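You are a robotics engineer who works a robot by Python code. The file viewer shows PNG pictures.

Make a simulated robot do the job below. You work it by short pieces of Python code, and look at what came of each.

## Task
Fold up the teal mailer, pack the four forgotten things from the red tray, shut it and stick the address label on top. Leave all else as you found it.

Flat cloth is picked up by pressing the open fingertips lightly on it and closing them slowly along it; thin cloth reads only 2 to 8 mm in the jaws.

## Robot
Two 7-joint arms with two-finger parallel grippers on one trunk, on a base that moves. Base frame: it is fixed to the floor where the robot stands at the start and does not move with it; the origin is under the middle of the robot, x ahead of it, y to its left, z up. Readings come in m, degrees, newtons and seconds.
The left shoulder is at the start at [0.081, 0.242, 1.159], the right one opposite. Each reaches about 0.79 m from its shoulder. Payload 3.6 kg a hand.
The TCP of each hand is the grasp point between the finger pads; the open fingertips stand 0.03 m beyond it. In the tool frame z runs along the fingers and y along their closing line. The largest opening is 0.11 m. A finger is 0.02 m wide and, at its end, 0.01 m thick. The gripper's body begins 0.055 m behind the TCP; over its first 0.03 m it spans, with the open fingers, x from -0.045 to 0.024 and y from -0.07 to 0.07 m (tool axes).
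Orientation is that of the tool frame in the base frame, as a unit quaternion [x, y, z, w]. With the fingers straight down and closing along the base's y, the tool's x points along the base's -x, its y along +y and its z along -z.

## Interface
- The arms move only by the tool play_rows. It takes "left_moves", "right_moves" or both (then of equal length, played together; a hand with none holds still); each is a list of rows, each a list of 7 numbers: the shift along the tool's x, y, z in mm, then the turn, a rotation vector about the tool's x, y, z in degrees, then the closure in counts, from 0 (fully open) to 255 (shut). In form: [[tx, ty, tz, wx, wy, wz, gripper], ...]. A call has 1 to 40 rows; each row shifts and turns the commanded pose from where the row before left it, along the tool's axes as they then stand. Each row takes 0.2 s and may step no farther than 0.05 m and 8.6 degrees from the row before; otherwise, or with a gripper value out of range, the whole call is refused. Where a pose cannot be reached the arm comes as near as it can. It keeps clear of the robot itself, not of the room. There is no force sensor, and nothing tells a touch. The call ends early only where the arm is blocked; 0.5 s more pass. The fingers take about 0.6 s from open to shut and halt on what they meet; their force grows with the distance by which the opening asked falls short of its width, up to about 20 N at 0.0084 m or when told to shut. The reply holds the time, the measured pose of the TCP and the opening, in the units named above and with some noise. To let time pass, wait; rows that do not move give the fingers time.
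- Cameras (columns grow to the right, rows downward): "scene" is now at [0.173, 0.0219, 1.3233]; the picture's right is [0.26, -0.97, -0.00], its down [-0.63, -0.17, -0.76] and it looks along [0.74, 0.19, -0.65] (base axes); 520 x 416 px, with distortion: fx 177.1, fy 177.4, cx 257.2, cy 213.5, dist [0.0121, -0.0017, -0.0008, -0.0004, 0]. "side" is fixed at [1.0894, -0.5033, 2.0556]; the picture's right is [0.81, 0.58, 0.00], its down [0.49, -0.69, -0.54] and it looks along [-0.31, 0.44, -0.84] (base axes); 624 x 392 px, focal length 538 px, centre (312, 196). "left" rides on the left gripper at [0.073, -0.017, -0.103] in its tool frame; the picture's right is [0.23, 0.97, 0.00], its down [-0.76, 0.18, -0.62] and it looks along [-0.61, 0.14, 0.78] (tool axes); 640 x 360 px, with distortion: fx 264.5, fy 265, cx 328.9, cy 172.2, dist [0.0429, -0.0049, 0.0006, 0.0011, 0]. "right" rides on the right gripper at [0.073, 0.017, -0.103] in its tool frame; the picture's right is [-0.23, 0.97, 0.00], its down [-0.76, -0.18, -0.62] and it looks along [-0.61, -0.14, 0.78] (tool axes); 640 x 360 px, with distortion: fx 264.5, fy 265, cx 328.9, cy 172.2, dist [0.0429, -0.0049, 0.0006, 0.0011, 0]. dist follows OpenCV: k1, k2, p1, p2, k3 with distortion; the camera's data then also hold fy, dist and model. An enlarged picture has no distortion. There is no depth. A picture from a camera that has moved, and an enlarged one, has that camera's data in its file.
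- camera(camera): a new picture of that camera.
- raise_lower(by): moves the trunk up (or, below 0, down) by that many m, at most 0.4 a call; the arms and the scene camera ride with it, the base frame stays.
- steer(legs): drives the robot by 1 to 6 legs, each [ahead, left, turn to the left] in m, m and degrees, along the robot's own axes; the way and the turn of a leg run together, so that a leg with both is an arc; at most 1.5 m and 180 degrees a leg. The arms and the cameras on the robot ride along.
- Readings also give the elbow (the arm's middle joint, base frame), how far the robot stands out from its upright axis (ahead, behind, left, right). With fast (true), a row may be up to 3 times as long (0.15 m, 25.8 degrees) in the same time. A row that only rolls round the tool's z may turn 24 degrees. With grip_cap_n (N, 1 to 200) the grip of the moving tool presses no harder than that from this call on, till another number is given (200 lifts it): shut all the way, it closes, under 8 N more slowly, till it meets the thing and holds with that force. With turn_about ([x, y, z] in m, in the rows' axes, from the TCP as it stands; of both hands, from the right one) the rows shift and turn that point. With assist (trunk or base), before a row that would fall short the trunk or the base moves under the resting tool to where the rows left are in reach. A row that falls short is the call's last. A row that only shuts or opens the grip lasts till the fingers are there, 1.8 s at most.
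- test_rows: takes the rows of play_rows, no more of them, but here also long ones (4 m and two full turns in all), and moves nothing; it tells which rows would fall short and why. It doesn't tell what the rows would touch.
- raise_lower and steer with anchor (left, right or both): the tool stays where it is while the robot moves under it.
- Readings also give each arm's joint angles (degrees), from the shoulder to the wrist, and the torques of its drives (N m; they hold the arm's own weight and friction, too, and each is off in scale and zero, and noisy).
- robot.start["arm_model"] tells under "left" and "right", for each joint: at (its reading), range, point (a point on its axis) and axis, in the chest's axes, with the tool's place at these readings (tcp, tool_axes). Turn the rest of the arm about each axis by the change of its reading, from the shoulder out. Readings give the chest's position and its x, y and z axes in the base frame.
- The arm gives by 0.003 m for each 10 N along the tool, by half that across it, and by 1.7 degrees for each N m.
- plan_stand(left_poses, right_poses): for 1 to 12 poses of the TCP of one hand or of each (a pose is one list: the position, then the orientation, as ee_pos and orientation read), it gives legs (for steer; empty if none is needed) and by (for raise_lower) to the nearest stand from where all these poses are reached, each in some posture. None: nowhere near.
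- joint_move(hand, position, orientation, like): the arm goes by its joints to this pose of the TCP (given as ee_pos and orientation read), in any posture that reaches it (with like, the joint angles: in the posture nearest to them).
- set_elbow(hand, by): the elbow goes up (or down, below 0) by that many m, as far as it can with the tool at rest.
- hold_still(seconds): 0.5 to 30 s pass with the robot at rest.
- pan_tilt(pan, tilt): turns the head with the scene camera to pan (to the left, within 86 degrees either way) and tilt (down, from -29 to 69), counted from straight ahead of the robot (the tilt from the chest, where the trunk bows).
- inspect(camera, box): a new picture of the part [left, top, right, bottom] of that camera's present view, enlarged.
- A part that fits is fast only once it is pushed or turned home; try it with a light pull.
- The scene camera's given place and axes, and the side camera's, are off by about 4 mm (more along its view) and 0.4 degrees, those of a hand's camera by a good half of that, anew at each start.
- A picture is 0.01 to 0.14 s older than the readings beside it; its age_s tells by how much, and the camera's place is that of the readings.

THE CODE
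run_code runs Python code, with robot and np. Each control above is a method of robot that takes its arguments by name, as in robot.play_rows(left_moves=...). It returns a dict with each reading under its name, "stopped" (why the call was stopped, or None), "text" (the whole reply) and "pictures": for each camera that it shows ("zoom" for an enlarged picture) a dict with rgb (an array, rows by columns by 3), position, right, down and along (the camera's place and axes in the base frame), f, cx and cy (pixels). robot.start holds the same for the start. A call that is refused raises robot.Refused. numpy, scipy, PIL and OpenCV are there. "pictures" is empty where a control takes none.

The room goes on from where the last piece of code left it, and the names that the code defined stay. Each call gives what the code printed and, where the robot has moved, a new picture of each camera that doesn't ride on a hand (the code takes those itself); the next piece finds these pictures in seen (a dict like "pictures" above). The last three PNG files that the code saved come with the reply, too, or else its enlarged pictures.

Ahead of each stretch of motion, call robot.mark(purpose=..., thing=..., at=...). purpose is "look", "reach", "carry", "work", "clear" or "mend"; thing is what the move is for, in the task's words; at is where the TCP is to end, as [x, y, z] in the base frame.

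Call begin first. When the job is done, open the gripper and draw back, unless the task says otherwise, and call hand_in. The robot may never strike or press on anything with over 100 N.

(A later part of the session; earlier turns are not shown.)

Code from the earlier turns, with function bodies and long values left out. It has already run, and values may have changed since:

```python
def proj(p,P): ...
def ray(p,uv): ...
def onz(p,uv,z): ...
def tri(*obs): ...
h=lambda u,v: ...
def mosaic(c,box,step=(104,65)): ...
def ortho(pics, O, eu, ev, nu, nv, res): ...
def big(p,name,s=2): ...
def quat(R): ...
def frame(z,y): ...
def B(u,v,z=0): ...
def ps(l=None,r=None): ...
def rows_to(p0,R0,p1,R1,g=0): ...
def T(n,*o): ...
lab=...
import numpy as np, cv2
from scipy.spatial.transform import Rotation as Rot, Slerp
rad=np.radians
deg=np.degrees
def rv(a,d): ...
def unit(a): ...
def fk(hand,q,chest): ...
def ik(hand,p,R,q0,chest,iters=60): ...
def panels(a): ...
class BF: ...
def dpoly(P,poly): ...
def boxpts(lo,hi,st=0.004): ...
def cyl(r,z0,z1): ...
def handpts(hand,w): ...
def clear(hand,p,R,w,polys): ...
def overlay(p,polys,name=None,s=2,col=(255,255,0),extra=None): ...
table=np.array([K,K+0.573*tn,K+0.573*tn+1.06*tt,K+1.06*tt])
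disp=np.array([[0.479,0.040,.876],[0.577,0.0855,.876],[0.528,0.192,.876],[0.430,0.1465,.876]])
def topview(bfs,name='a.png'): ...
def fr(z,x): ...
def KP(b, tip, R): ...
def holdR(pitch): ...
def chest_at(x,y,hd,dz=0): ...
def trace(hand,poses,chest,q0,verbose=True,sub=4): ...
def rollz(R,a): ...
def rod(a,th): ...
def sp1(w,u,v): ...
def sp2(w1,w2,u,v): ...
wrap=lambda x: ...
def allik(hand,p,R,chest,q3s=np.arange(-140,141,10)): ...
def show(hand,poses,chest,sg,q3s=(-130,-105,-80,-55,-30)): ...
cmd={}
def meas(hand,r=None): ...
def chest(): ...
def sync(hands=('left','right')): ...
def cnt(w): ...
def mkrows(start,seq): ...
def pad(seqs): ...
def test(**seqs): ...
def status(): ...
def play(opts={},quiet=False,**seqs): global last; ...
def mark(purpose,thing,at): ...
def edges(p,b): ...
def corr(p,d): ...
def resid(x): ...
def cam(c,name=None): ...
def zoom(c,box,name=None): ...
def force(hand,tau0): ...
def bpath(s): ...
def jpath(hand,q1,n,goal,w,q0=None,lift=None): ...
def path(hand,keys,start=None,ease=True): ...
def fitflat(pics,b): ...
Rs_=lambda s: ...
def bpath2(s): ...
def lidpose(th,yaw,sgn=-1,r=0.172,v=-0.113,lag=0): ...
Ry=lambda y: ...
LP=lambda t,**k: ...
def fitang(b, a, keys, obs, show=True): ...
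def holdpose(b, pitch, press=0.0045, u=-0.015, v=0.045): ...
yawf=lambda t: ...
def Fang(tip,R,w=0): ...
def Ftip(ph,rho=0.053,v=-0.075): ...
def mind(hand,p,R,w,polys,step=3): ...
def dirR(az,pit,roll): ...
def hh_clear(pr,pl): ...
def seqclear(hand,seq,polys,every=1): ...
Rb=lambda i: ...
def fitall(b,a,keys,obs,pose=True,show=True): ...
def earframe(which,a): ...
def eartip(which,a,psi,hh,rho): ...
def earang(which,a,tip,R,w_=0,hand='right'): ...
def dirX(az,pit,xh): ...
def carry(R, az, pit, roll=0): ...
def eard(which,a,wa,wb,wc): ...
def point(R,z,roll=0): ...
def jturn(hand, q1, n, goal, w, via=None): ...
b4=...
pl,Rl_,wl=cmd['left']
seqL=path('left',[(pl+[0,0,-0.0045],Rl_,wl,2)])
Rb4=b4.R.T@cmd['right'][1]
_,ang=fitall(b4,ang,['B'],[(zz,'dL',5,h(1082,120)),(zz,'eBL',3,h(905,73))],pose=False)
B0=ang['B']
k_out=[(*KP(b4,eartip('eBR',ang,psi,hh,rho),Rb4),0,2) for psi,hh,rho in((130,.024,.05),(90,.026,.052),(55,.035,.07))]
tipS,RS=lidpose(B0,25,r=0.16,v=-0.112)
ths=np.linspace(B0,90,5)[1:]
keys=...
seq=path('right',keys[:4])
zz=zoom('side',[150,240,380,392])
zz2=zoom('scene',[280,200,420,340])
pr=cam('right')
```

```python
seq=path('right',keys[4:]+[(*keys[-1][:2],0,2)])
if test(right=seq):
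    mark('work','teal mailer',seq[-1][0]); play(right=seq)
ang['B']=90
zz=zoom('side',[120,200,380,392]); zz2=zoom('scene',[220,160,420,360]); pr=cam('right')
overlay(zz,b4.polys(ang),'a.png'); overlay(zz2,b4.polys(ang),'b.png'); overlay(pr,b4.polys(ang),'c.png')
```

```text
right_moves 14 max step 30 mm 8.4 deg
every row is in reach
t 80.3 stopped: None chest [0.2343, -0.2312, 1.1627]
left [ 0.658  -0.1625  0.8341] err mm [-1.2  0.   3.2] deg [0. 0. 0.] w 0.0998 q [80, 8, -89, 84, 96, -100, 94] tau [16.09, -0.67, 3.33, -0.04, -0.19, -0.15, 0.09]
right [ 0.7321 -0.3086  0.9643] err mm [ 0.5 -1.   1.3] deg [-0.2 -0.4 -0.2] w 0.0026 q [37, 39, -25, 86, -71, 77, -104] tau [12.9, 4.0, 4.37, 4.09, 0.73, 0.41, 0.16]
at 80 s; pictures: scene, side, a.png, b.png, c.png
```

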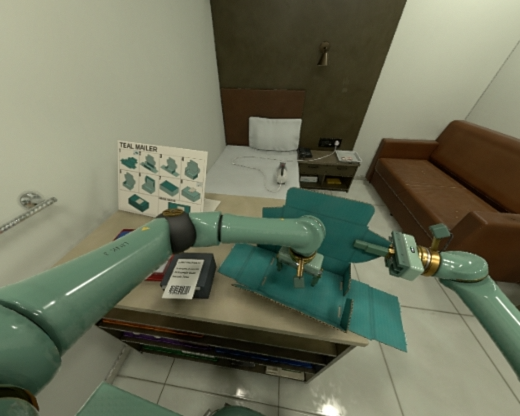

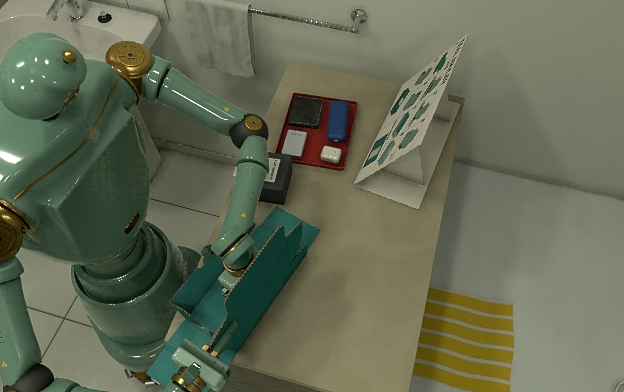

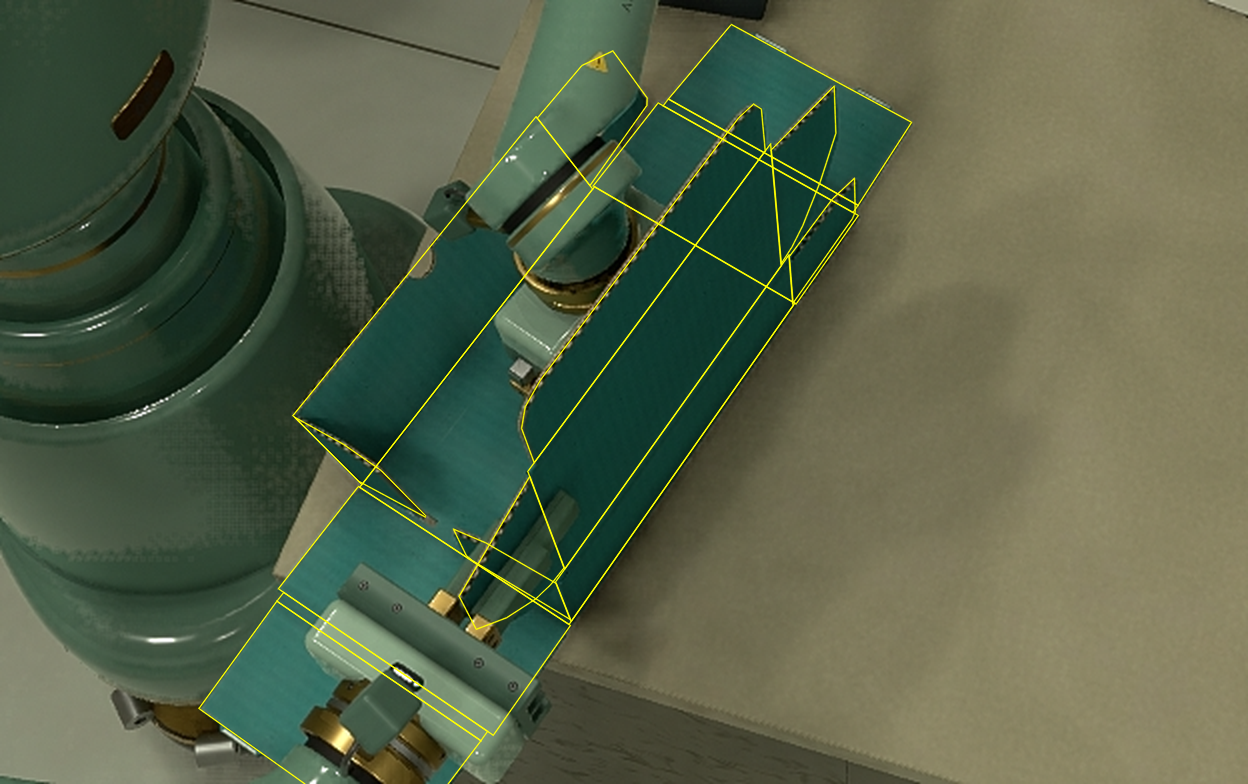

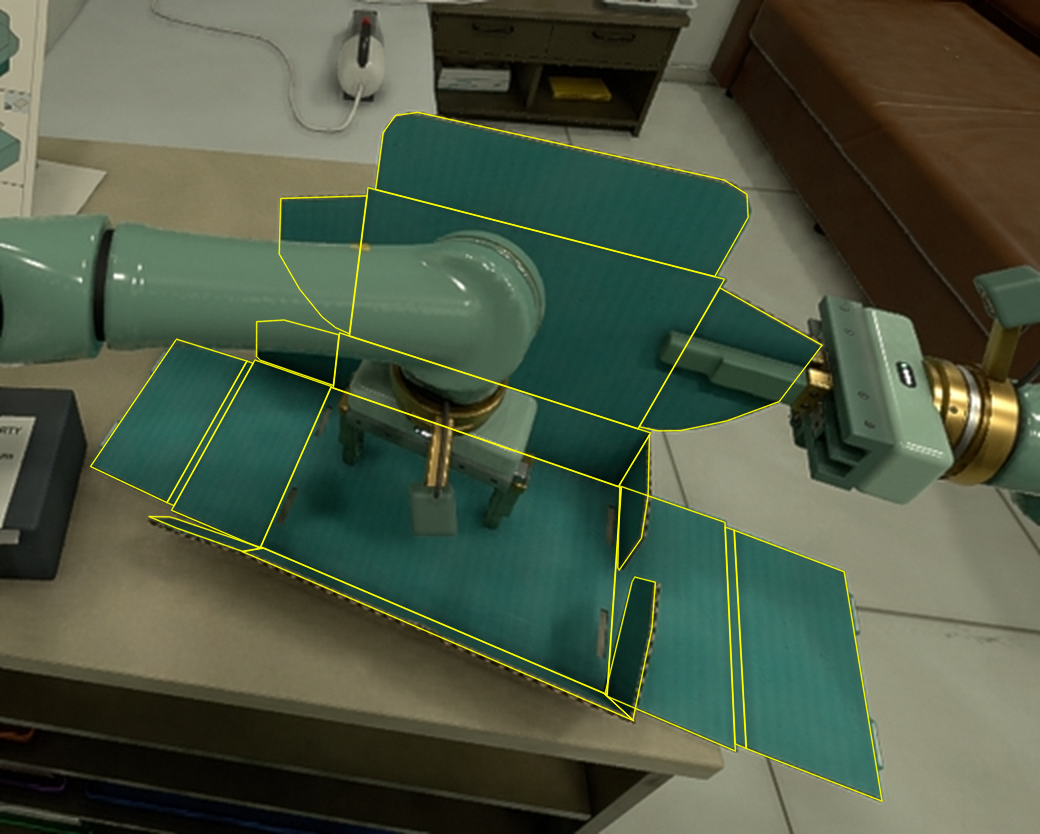

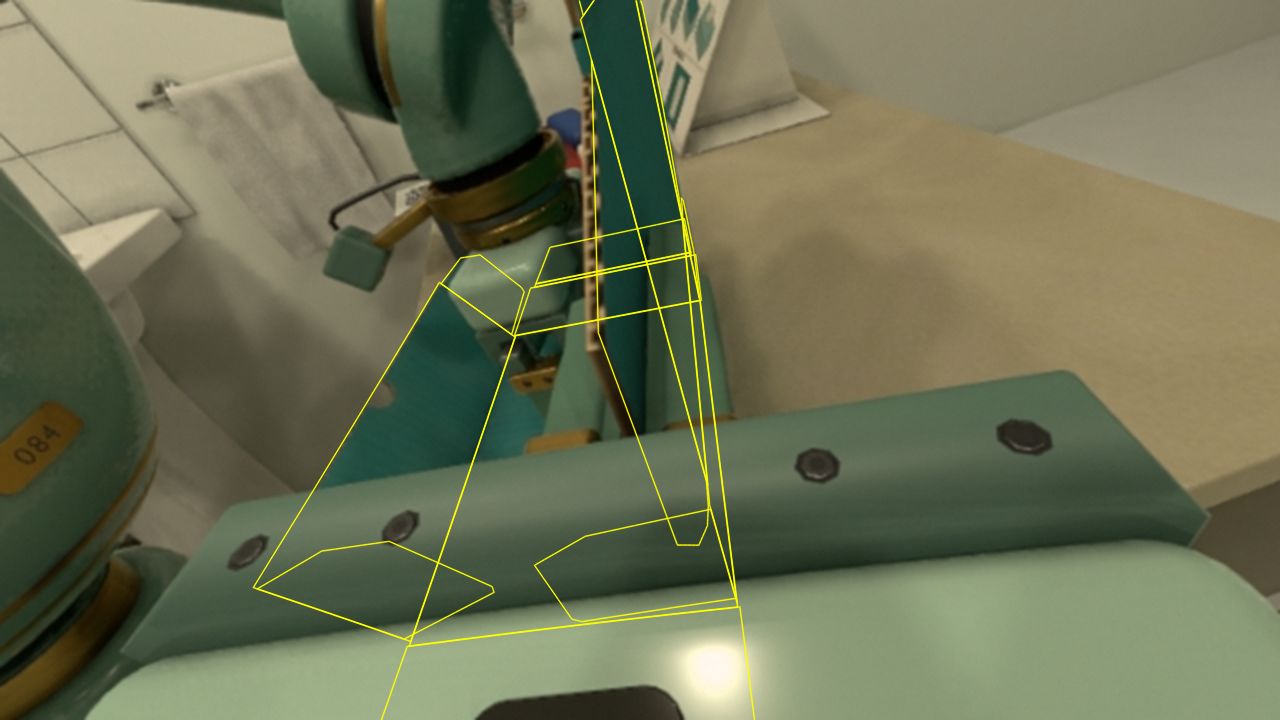

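```python
OBS={'t':table,'dispT':disp}
for i in range(4):
    a,b=disp[i],disp[(i+1)%4]; OBS['disp%d'%i]=np.array([a,b,b-[0,0,.076],a-[0,0,.076]])
OBS['label']=np.array(lab)
Rc=b4.R.T@cmd['left'][1]; ang['eFL']=-6
planL=[(-40,.042,.05,1,.25,.45),(-10,.04,.05,1,.25,.47),(22,.038,.05,1,.25,.52),(55,.036,.05,1,.25,.6),(85,.035,.05,1,.25,.68),(108,.035,.05,1,.25,.72)]
R=Rc; keysLB=[]; RLB=[]
for psi,hh,rho,wa,wb,wc in planL:
    R=point(R,eard('eBL',ang,wa,wb,wc)); RLB.append(R); t=eartip('eBL',ang,psi,hh,rho); be=earang('eBL',ang,t,R,hand='left'); k=KP(b4,t,R); keysLB.append((*k,0,2))
    P={**b4.polys({**ang,'eBL':min(max(be[0],0),180)}),**OBS}
    print(psi,t.round(3),np.round(be,3),clear('left',*k,0,P),[q[3:].round().astype(int).tolist() for q,el in allik('left',*k,chest(),[-89])])
pl,Rl_,wl=cmd['left']
Rm=point(Rc,[0.15,-0.5,-0.85])
pre=[(pl+[-0.003,0.005,0.015],Rl_,0.08,2),(*KP(b4,(0.01,0.12,0.035),Rm),0,4),(*KP(b4,(0.045,0.205,0.045),RLB[0]),0,4),(*KP(b4,(0.105,0.205,0.045),RLB[0]),0,2)]
seq=path('left',pre+[(*keysLB[0][:3],3)]+keysLB[1:]); n0=len(seq)-10
seqclear('left',seq[:n0],{**b4.polys(ang),**OBS}); test(left=seq)
```

```text
-40 [0.109 0.154 0.041] [-6.895  0.071  0.067] fing eBL:12 t:32 SL:38 | body t:14 IL:18 dispT:28 [[57, 172, -63, -16], [57, -42, 63, 131]]
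-10 [0.085 0.165 0.039] [10.867  0.069  0.063] fing eBL:3 SL:27 t:30 | body dispT:8 disp0:8 disp1:8 [[65, 169, -59, -15], [65, -43, 59, 133]]
22 [0.058 0.162 0.037] [38.38   0.051  0.043] fing eBL:1 SL:25 t:28 | body disp1:0 dispT:0 disp0:0 [[75, 162, -53, -12], [75, -46, 53, 140]]
55 [0.036 0.144 0.035] [6.7848e+01 5.8000e-02 4.1000e-02] fing eBL:1 SL:24 t:27 | body dispT:0 disp0:1 label:7 [[85, 150, -46, -4], [85, -54, 46, 152]]
85 [0.027 0.12  0.034] [9.3334e+01 4.3000e-02 4.6000e-02] fing eBL:1 SL:23 base:24 | body dispT:15 disp0:15 IL:22 [[90, 138, -42, 6], [90, -64, 42, 164]]
108 [0.029 0.1   0.034] [1.19358e+02 4.60000e-02 4.60000e-02] fing eBL:1 base:23 SL:26 | body IL:25 dL:26 brL:28 [[91, 131, -41, 13], [91, -70, 41, 172]]
0:base.4/lid.24 1:base.12/lid.25 2:base.16/lid.27 3:base.18/lid.29 4:base.20/dL.31 5:base.24/dL.33 6:SL.29/dL.35 7:SL.30/dL.39 8:SL.31/dispT.25 9:SL.32/dispT.8 10:brL.33/label.0 11:eBL.33/dispT.0 12:eBL.29/disp1.0 13:eBL.15/dispT.8 14:eBL.21/t.19 15:eBL.18/t.19 16:eBL.14/t.17 17:eBL.12/t.15
left_moves 28 max step 31 mm 7.9 deg
every row is in reach
at 80 s; pictures: scene, side
```

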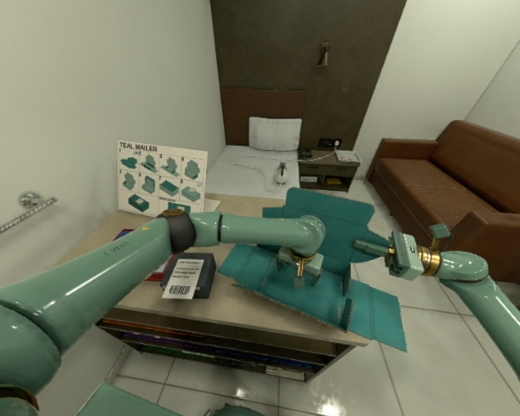

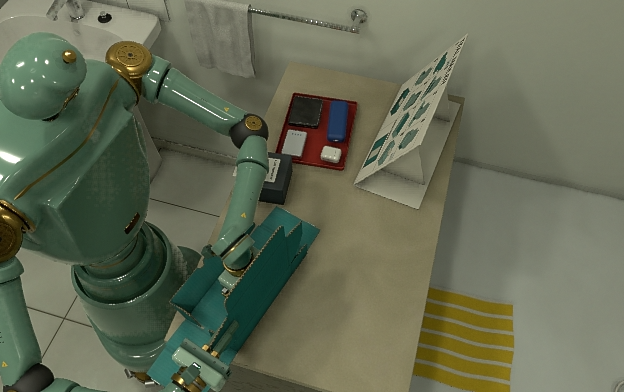

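```python
def RE(lean,pitch,s=1,roll=0):
    z=unit([np.tan(rad(pitch)),-s*np.tan(rad(lean)),-1]); return fr(z,[0,s,0])@rv([0,0,1],roll)
planL=[(-22,.03,.052,30,4,.075),(5,.03,.052,30,4,.07),(35,.03,.052,30,4,.055),(62,.03,.052,30,4,.035),(88,.03,.052,30,4,.015),(110,.03,.052,30,4,0)]
keysLB=[]
for psi,hh,rho,le,pi_,w in planL:
    R=RE(le,pi_,roll=-12); y=R[:,1]*np.sign(R[0,1]); off=w/2+0.005*min(1,w/0.02)
    t=eartip('eBL',ang,psi,hh,rho)-y*off; k=KP(b4,t,R); keysLB.append((*k,w,2))
    be=earang('eBL',ang,t+y*off,R,0,hand='left')
    P={**b4.polys({**ang,'eBL':min(max(be[0]-4,0),180)}),**OBS}
    print(psi,t.round(3),np.round(be,3),clear('left',*k,w,P),[q[3:].round().astype(int).tolist() for q,el in allik('left',*k,chest(),[-89]) if q[5]<0])
R0_=b4.R.T@keysLB[0][1]; sl=Slerp([0,1],Rot.from_matrix([Rc,R0_])); t0=b4.inv(keysLB[0][0]+0.03*keysLB[0][1][:,2])
pre=[(pl+[-0.003,0.005,0.015],Rl_,0.09,2),(*KP(b4,(-0.005,0.13,0.035),sl(0.45).as_matrix()),0.075,5),(*KP(b4,(0.01,0.205,0.035),sl(0.9).as_matrix()),0.075,5),(*KP(b4,t0+[0,0.045,0.004],R0_),0.075,2)]
seq=path('left',pre+[(*keysLB[0][:3],3)]+keysLB[1:]); n0=len(seq)-10
seqclear('left',seq[:n0],{**b4.polys(ang),**OBS}); test(left=seq)
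```

```text
-22 [0.054 0.156 0.03 ] [1.002 0.071 0.055] fing eBL:11 SL:27 t:27 | body dL:1 dispT:50 disp1:50 [[81, 121, -70, -30]]
5 [0.033 0.16  0.03 ] [21.954  0.057  0.057] fing eBL:6 SL:24 t:27 | body dL:22 dispT:32 disp1:32 [[88, 119, -69, -28]]
35 [0.015 0.152 0.03 ] [5.0942e+01 5.0000e-02 3.5000e-02] fing eBL:2 SL:24 t:27 | body dispT:16 disp1:16 disp0:19 [[93, 116, -67, -24]]
62 [0.008 0.136 0.03 ] [7.6566e+01 5.6000e-02 3.5000e-02] fing eBL:0 SL:24 t:27 | body dispT:12 disp0:12 disp1:12 [[95, 113, -67, -21]]
88 [0.013 0.115 0.029] [9.9154e+01 6.1000e-02 3.5000e-02] fing eBL:0 SL:24 base:25 | body dL:0 dispT:25 disp0:25 [[94, 112, -67, -18]]
110 [0.028 0.098 0.029] [1.24796e+02 4.50000e-02 3.50000e-02] fing eBL:0 base:24 SL:25 | body dL:0 lid:21 B:42 [[90, 112, -67, -18]]
0:base.4/lid.24 1:base.12/lid.25 2:base.17/lid.28 3:base.20/lid.33 4:SL.24/lid.38 5:SL.26/lid.43 6:SL.28/dL.44 7:SL.28/dL.46 8:SL.28/dispT.45 9:IL.28/label.38 10:IL.28/dispT.32 11:IL.28/dispT.28 12:IL.28/dispT.25 13:eBL.16/dispT.42 14:eBL.20/dL.40 15:eBL.17/dL.29 16:eBL.13/dL.11 17:eBL.11/dL.1
left_moves 28 max step 23 mm 7.7 deg
every row is in reach
at 80 s; pictures: scene, side
```

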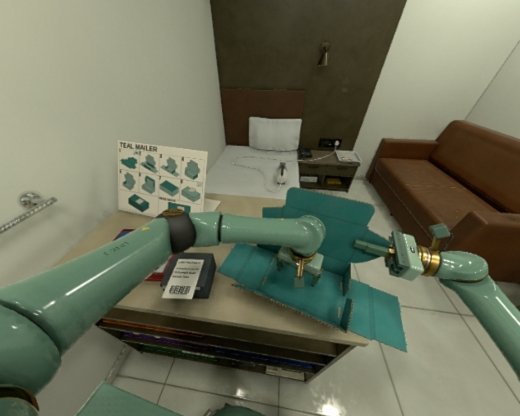

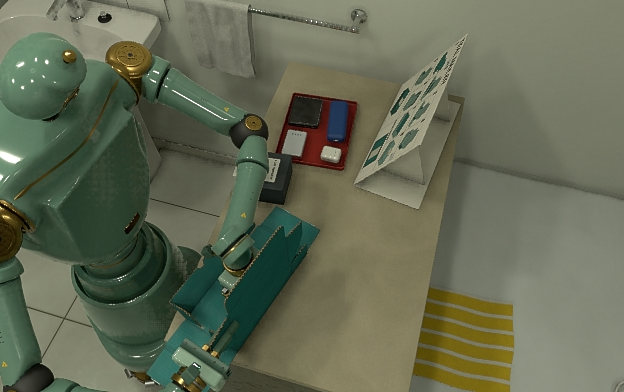

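```python
planL=[(-22,.03,.054,30,4,.1),(5,.03,.053,27,4,.1),(35,.03,.052,22,4,.085),(62,.03,.052,18,4,.07),(88,.03,.052,18,4,.07),(110,.03,.052,18,4,.07)]
keysLB=[]
for psi,hh,rho,le,pi_,w in planL:
    R=RE(le,pi_); y=R[:,1]*np.sign(R[0,1]); off=w/2+0.005
    t=eartip('eBL',ang,psi,hh,rho)-y*off; k=KP(b4,t,R); keysLB.append((*k,w,2))
    O,w_,o,nI=earframe('eBL',ang); f,_=handpts('left',w); P=(f-[0,0,.03])@R.T+t; P=P[(P-t)@y>0]-O; x=P@o; yy=P@nI; r=np.hypot(x,yy); m=(r<.072)&(P@w_<.066); an=deg(np.arctan2(yy[m],x[m])); be=an.max()+1.5
    P={**b4.polys({**ang,'eBL':max(be,0)}),**OBS}
    print(psi,t.round(3),round(be),clear('left',*k,w,P),[q[3:].round().astype(int).tolist() for q,el in allik('left',*k,chest(),[-89]) if q[5]<0])
R0_=b4.R.T@keysLB[0][1]; sl=Slerp([0,1],Rot.from_matrix([Rc,R0_])); t0=b4.inv(keysLB[0][0]+0.03*keysLB[0][1][:,2])
pre=[(pl+[-0.003,0.005,0.015],Rl_,0.1,2),(*KP(b4,(-0.005,0.12,0.035),sl(0.45).as_matrix()),0.1,5),(*KP(b4,(0.005,0.195,0.035),sl(0.9).as_matrix()),0.1,5),(*KP(b4,t0+[0,0.048,0.004],R0_),0.1,2)]
seq=path('left',pre+[(*keysLB[0][:3],3)]+keysLB[1:]); n0=len(seq)-10
seqclear('left',seq[:n0],{**b4.polys(ang),**OBS}); test(left=seq)
```

```text
-22 [0.042 0.166 0.025] -9 fing eBL:13 SL:16 t:19 | body dL:23 eBL:53 dispT:54 [[84, 120, -69, -42]]
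5 [0.017 0.168 0.025] 14 fing eBL:1 SL:16 t:19 | body dL:24 dispT:38 disp1:38 [[92, 115, -70, -35]]
35 [-0.001  0.158  0.026] 48 fing eBL:1 SL:18 t:21 | body dL:20 dispT:29 disp1:29 [[98, 108, -74, -24]]
62 [-0.009  0.14   0.026] 75 fing eBL:1 SL:20 t:23 | body dL:26 dispT:35 disp0:35 [[101, 104, -78, -15]]
88 [-0.015  0.117  0.026] 101 fing eBL:1 SL:20 base:22 | body dL:32 lid:35 dispT:41 [[102, 102, -79, -10]]
110 [-0.012  0.098  0.026] 123 fing eBL:1 base:20 SL:22 | body dL:28 lid:29 eFL:48 [[101, 101, -79, -8]]
0:base.4/lid.24 1:base.12/lid.25 2:base.16/lid.28 3:base.20/lid.32 4:SL.23/lid.36 5:SL.25/lid.41 6:SL.27/dL.42 7:SL.28/dL.40 8:SL.29/dL.38 9:eBL.29/dL.37 10:eBL.25/dispT.38 11:eBL.21/dispT.33 12:eBL.17/label.28 13:eBL.14/dispT.24 14:eBL.14/dispT.26 15:eBL.14/dispT.24 16:IL.20/dispT.30 17:eBL.16/dispT.32 18:eBL.14/dL.28 19:eBL.13/dL.23
left_moves 30 max step 23 mm 7.6 deg
every row is in reach
at 80 s; pictures: scene, side
```

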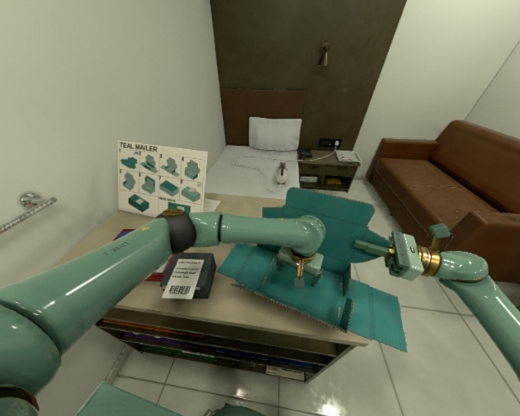

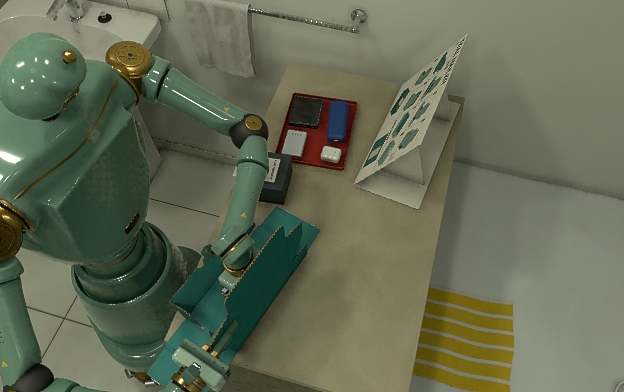

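```python
pr_,Rr_,wr_=cmd['right']
mark('reach','teal mailer',seq[n0-1][0]); play(left=seq[:n0],right=[(pr_+[0,0,-0.0015],Rr_,0)])
zz=zoom('side',[140,180,380,392]); zz2=zoom('scene',[200,170,400,340]); pl_=cam('left')
overlay(zz,b4.polys(ang),'a.png'); overlay(zz2,b4.polys(ang),'b.png'); overlay(pl_,b4.polys(ang),'c.png')
```

```text
t 84.7 stopped: None chest [0.2343, -0.2308, 1.162]
left [ 0.6741 -0.0083  0.8522] err mm [-2.4 -1.6 -1.9] deg [-0.1  0.3 -0.1] w 0.0998 q [68, 36, -68, 85, 113, -84, -36] tau [20.32, 2.65, 5.74, 1.9, 0.31, 0.32, 0.09]
right [ 0.7321 -0.3087  0.9643] err mm [ 0.5 -1.1  2.8] deg [-0.  -0.4 -0.1] w 0.0026 q [37, 39, -25, 86, -71, 77, -104] tau [10.41, 4.82, 3.56, 3.44, 0.3, 0.29, 0.03]
at 85 s; pictures: scene, side, a.png, b.png, c.png
```

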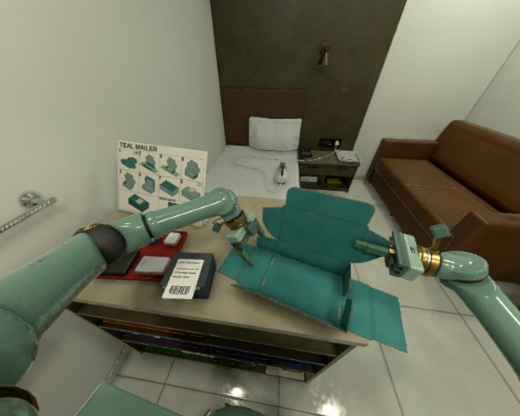

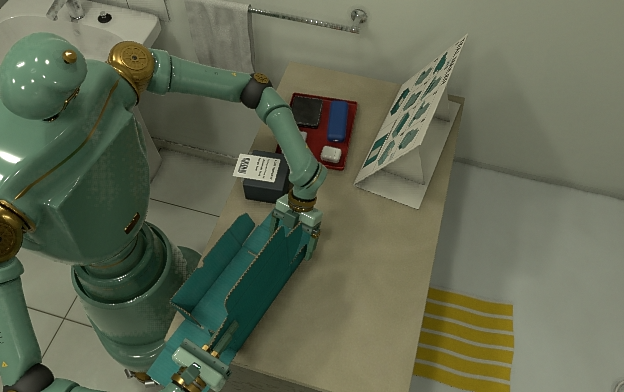

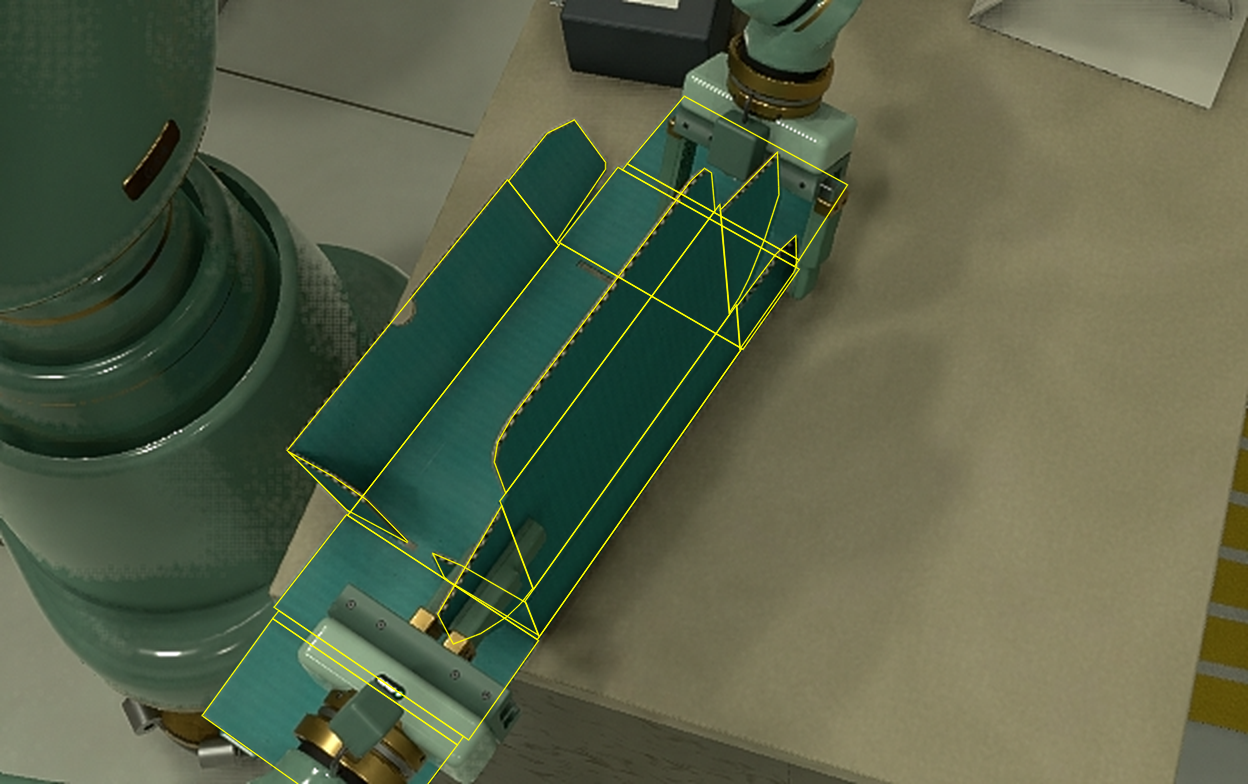

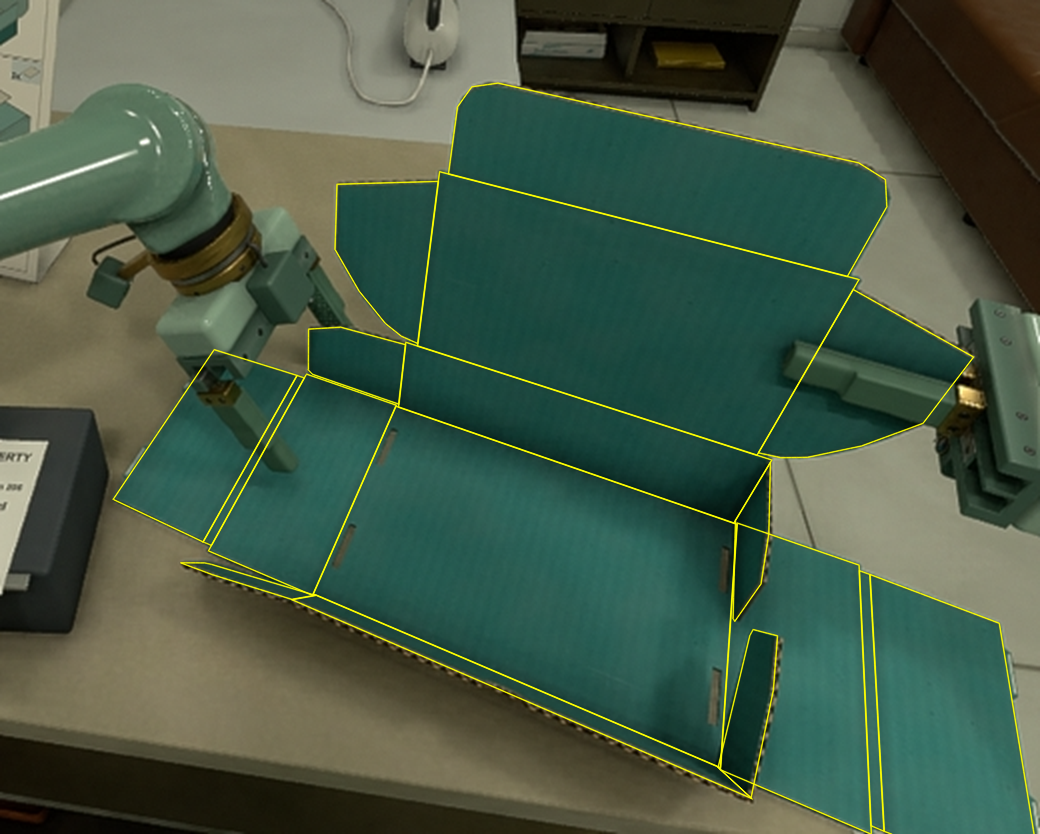

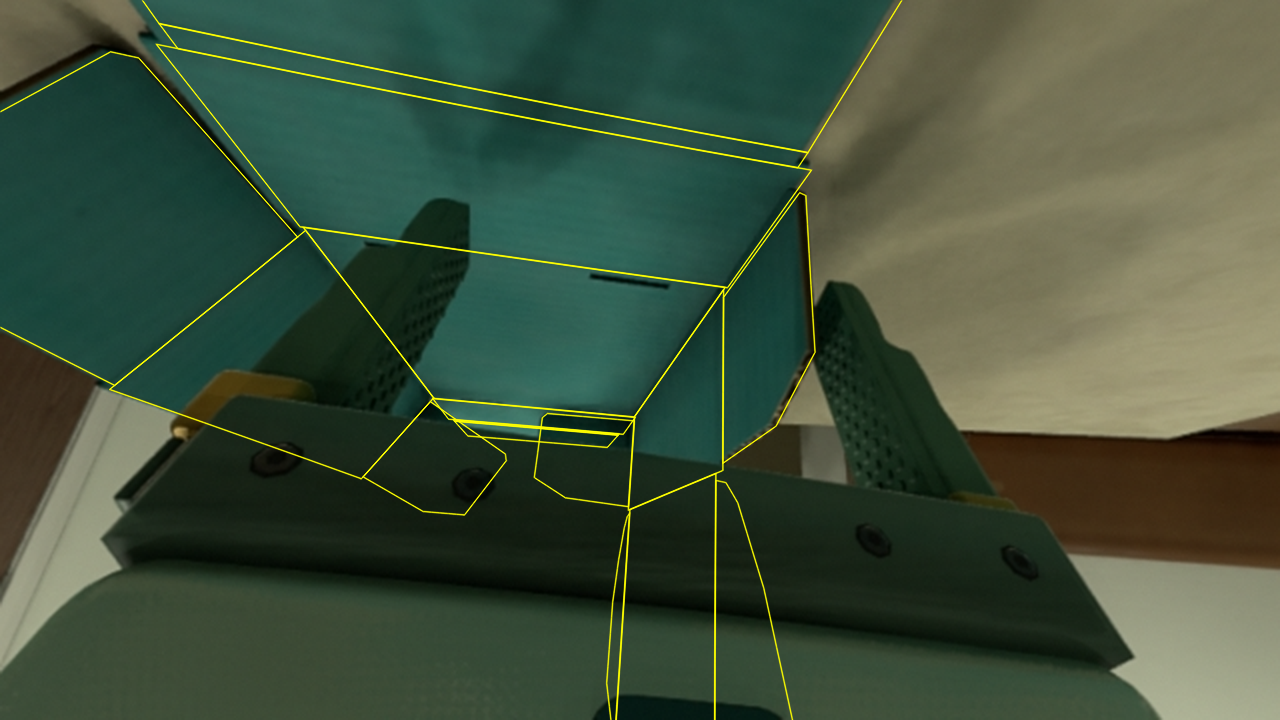

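```python
mark('work','teal mailer',seq[-1][0]); play(left=seq[n0:],quiet=True)
ang['eBL']=120; pl_=cam('left'); overlay(pl_,b4.polys(ang),'a.png')
def farpose(psi,hh,rho,le,pi_,w,b=b4):
    R=RE(le,pi_); y=R[:,1]*np.sign(R[0,1]); return (*KP(b,eartip('eBL',ang,psi,hh,rho)-y*(w/2+0.005),R),w)
seq2=path('left',[(*farpose(80,.03,.054,18,4,.07),2),(*farpose(45,.035,.066,15,6,.07),3)])
seqclear('left',seq2,{**b4.polys({**ang,'eBL':88}),**OBS})
play(left=seq2)
ang['eBL']=88
zz2=zoom('scene',[200,170,400,340]); pl_=cam('left')
overlay(zz2,b4.polys(ang),'b.png'); overlay(pl_,b4.polys(ang),'c.png')
```

```text
0:eBL.0/dL.31 1:eBL.0/dL.33 2:eBL.13/dL.32 3:SL.22/dL.31 4:SL.23/dL.30
t 89.4 stopped: None chest [0.2342, -0.2309, 1.162]
left [ 0.6243 -0.0219  0.8587] err mm [ 0.1 -1.5 -2.9] deg [-0.3  0.3  0. ] w 0.0696 q [73, 39, -76, 104, 100, -90, -12] tau [19.79, 1.15, 5.82, 1.1, 0.2, 0.04, 0.08]
right [ 0.7307 -0.3084  0.9621] err mm [-0.9 -0.8  0.6] deg [ 0.1 -0.1 -0.1] w 0.0026 q [37, 39, -25, 86, -71, 77, -104] tau [10.96, 4.03, 3.89, 3.85, 0.05, 0.03, 0.1]
at 89 s; pictures: scene, side, a.png, b.png, c.png
```

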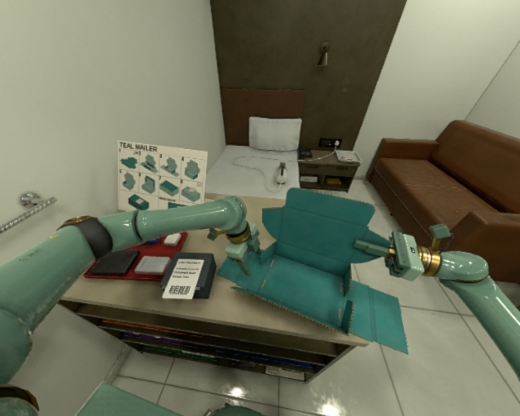

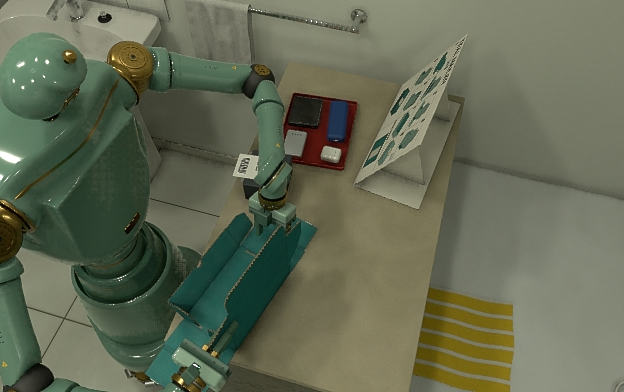

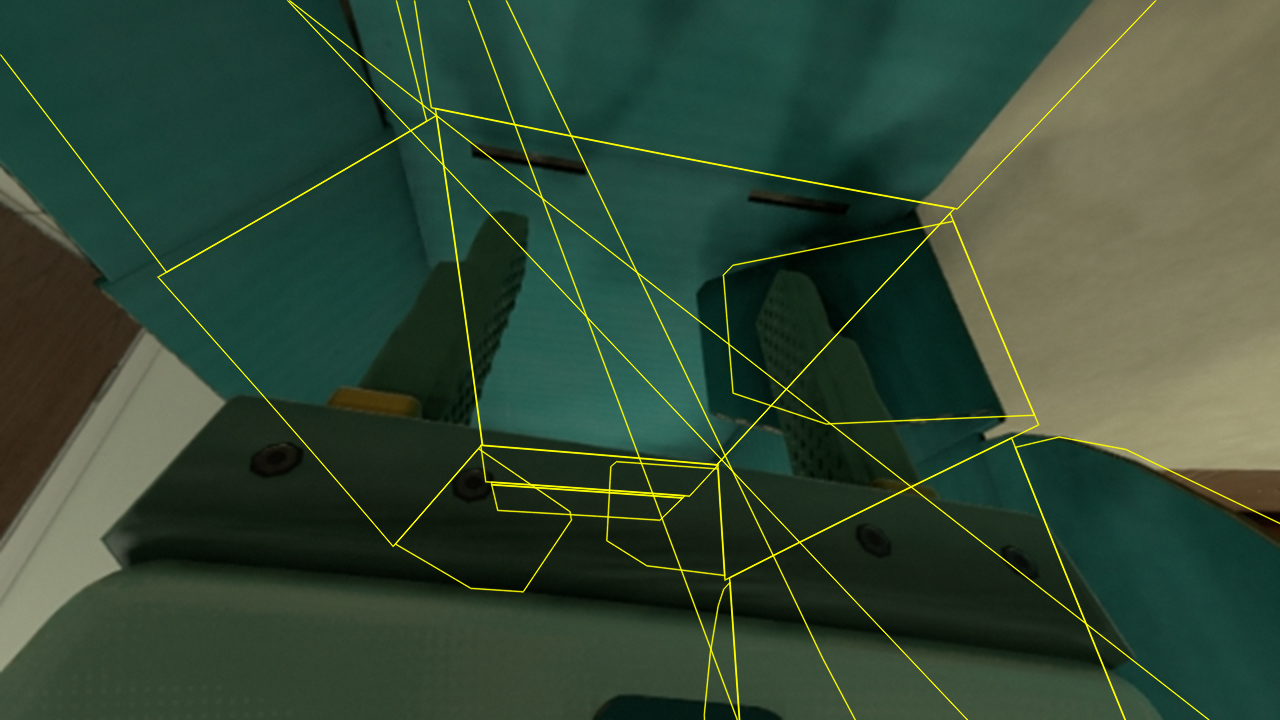

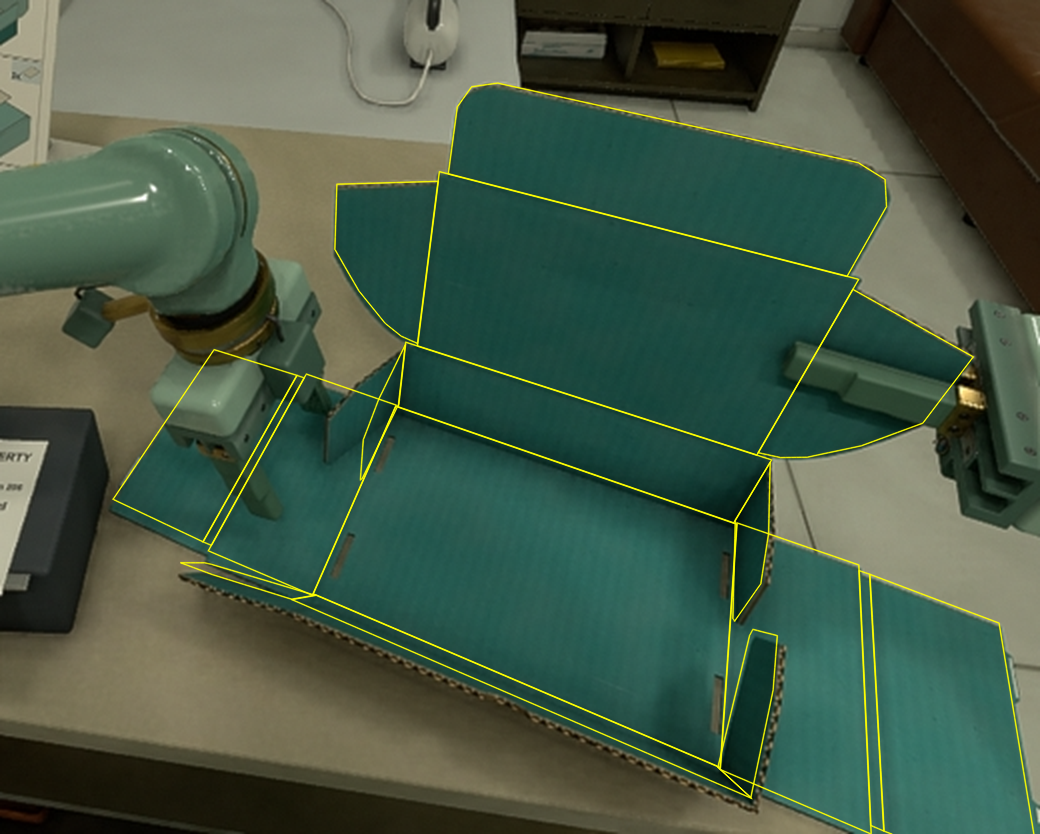

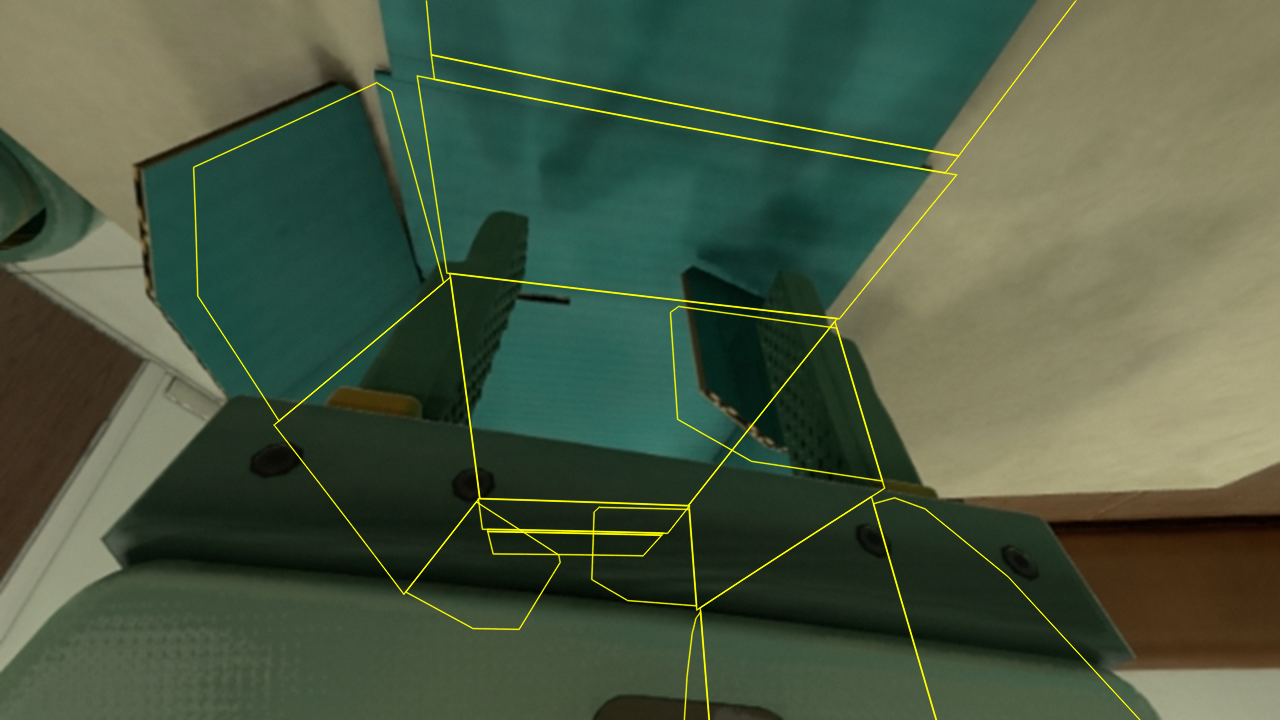

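```python
zz=zoom('side',[140,180,380,392])
b5,ang=fitall(b4,{**ang,'eBL':62,'lid':0},['F','B','lid','eBL','eFL'],[(zz2,'slot','LF',h(343,556)),(zz2,'slot','LB',h(384,453)),(zz2,'slot','RB',h(726,576)),(zz2,'slot','RF',h(717,705)),(zz2,'IL',3,h(110,509)),(zz2,'F',3,h(756,811)),(zz2,'dL',5,h(336,184)),(zz2,'dR',5,h(974,357)),(zz2,'B',3,h(771,461)),(zz2,'eBL',3,h(328,414)),(pl_,'eBL',3,h(703,392)),(pl_,'eFL',3,h(138,165)),(zz2,'eFL',3,h(181,576))])
def earplan(which,b,plan,hand='left',show_=True,q3=-76):
    ks=[]
    for psi,hh,rho,le,pi_ in plan:
        R=RE(le,pi_); t=eartip(which,ang,psi,hh,rho); be=earang(which,ang,t,R,hand=hand); k=KP(b,t,R); ks.append((*k,0,2))
        if show_: print(psi,t.round(3),np.round(be,3),clear(hand,*k,0,{**b.polys({**ang,which:min(max(be[0],ang[which]),180)}),**OBS}),[q[3:].round().astype(int).tolist() for q,el in allik(hand,*k,chest(),[q3]) if q[5]<0])
    return ks
keysLF=earplan('eFL',b5,[(-50,.04,.062,20,14),(-15,.034,.054,20,16),(20,.03,.05,20,18),(55,.028,.05,20,20),(88,.028,.05,20,20),(116,.028,.05,20,20)])
pre=[(*KP(b5,(-0.04,0.2,0.035),RE(13,8)),0,3),(*KP(b5,(-0.105,0.208,0.03),RE(13,11)),0,3),(*KP(b5,(-0.14,0.185,0.022),RE(16,13)),0,2)]
seq=path('left',pre+keysLF); n0=len(seq)-10
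seqclear('left',seq[:n0],{**b5.polys(ang),**OBS}); test(left=seq)
```

```text
[ 0.6411 -0.1907  3.8069] {'F': 60.9, 'B': 86.3, 'lid': 3.2, 'eBL': 66.6, 'eFL': -8.4} res mm [-0.4  0.8  0.6  1.8 -1.6  0.5 -1.3  0.7 -1.2  1.   0.1 -0.4  0.3  1.5
 -0.2 -0.8  0.8 -0.1  0.2  4.1  2.5  0.5  2.3 -0.1 -3.6  2.8]
-50 [-0.137  0.155  0.011] [-20.113   0.066   0.066] fing t:8 eFL:17 F:46 | body label:7 dispT:13 disp3:13 [[137, 74, -80, 1]]
-15 [-0.105  0.168  0.022] [11.805  0.056  0.068] fing eFL:3 t:19 SL:28 | body label:16 dispT:16 disp3:17 [[133, 77, -78, -4]]
20 [-0.076  0.162  0.034] [40.871  0.059  0.053] fing eFL:2 SL:28 t:30 | body label:25 dispT:26 disp0:31 [[129, 78, -78, -4]]
55 [-0.054  0.144  0.043] [7.0734e+01 5.5000e-02 3.0000e-02] fing eFL:1 F:37 SL:37 | body label:34 dispT:34 disp0:42 [[127, 78, -80, -2]]
88 [-0.046  0.117  0.048] [1.02424e+02 4.10000e-02 3.30000e-02] fing eFL:1 F:38 SL:41 | body dispT:39 disp0:39 label:43 [[125, 78, -84, 2]]
116 [-0.051  0.094  0.045] [1.32864e+02 4.70000e-02 3.30000e-02] fing eFL:1 F:32 base:39 | body dispT:42 disp0:42 F:44 [[125, 76, -88, 6]]
0:eBL.21/dL.37 1:IL.29/dispT.40 2:IL.32/dispT.35 3:IL.31/dispT.32 4:eFL.16/label.30 5:eFL.12/label.25 6:eFL.10/label.24 7:t.21/label.26 8:t.13/label.15 9:t.9/label.7
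left_moves 20 max step 24 mm 2.1 deg
every row is in reach
at 89 s; pictures: scene, side, 226_zoom.png
```

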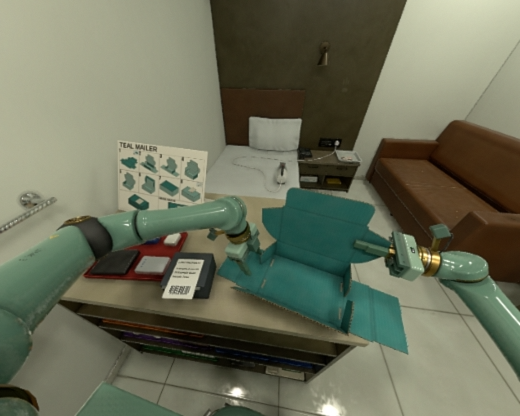

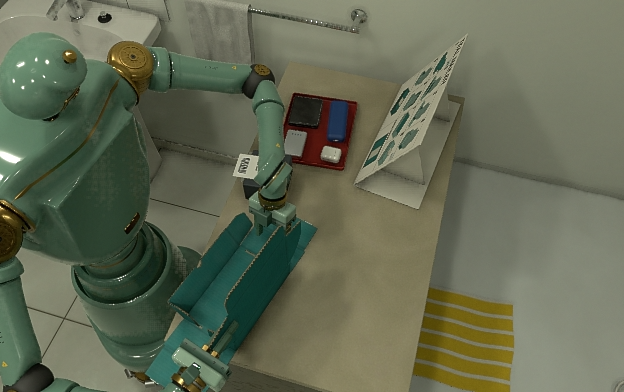

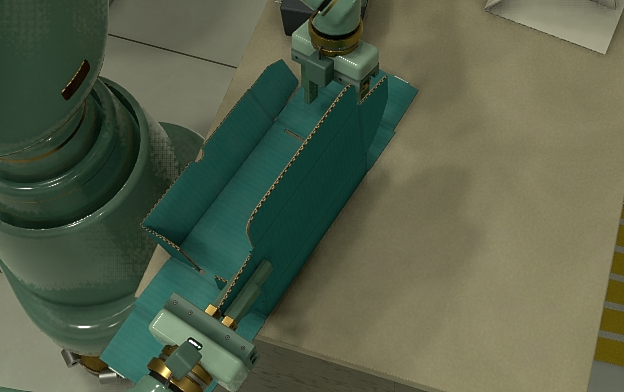

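```python
keysLF=earplan('eFL',b5,[(-45,.056,.058,12,14),(-12,.044,.054,13,16),(22,.034,.05,15,18),(55,.028,.05,18,20),(88,.028,.05,20,20),(116,.028,.05,20,20)])
pre=[(*KP(b5,(-0.04,0.2,0.037),RE(12,8)),0,3),(*KP(b5,(-0.11,0.21,0.035),RE(10,11)),0,3),(*KP(b5,(-0.145,0.188,0.032),RE(10,13)),0,2)]
seq=path('left',pre+keysLF); n0=len(seq)-10
seqclear('left',seq[:n0],{**b5.polys(ang),**OBS})
if test(left=seq):
    mark('work','teal mailer',seq[-1][0]); play(left=seq)
ang['eFL']=130
zz2=zoom('scene',[200,170,400,340]); pl_=cam('left')
overlay(zz2,b5.polys(ang),'b.png'); overlay(pl_,b5.polys(ang),'c.png')
```

```text
-45 [-0.14   0.157  0.028] [-25.898   0.061   0.067] fing eFL:16 t:27 F:41 | body label:41 dispT:49 disp3:49 [[140, 79, -98, 15]]
-12 [-0.108  0.168  0.032] [13.462  0.05   0.066] fing eFL:2 t:30 SL:38 | body label:41 dispT:41 disp0:41 [[135, 79, -92, 8]]
22 [-0.077  0.162  0.038] [43.898  0.058  0.057] fing eFL:2 SL:33 t:35 | body label:40 dispT:41 disp0:41 [[131, 79, -88, 3]]
55 [-0.054  0.144  0.043] [7.0818e+01 5.5000e-02 2.9000e-02] fing eFL:1 F:36 SL:37 | body label:38 dispT:38 disp0:44 [[127, 78, -84, 1]]
88 [-0.046  0.117  0.048] [1.02424e+02 4.10000e-02 3.30000e-02] fing eFL:1 F:38 SL:41 | body dispT:39 disp0:39 label:43 [[125, 78, -84, 2]]
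116 [-0.051  0.094  0.045] [1.32864e+02 4.70000e-02 3.30000e-02] fing eFL:1 F:32 base:39 | body dispT:42 disp0:42 F:44 [[125, 76, -88, 6]]
0:eBL.21/dL.37 1:IL.31/dispT.42 2:IL.34/dispT.38 3:IL.34/dispT.35 4:eFL.16/label.34 5:eFL.13/label.33 6:eFL.14/label.36 7:eFL.25/label.42 8:eFL.22/label.45 9:eFL.17/label.41
left_moves 20 max step 26 mm 1.7 deg
every row is in reach
t 93.8 stopped: None chest [0.2341, -0.2308, 1.162]
left [ 0.5732 -0.0924  0.8745] err mm [-0.7 -0.8 -0.5] deg [0.2 0.2 0.1] w 0.0002 q [67, 39, -78, 125, 76, -87, 7] tau [14.94, 1.69, 4.81, 1.68, -0.17, 0.26, 0.07]
right [ 0.7306 -0.3083  0.9621] err mm [-1.  -0.7  0.6] deg [ 0.  -0.   0.1] w 0.0026 q [37, 39, -25, 85, -71, 77, -104] tau [10.99, 4.32, 3.91, 3.85, 0.13, 0.12, 0.13]
at 94 s; pictures: scene, side, b.png, c.png
```

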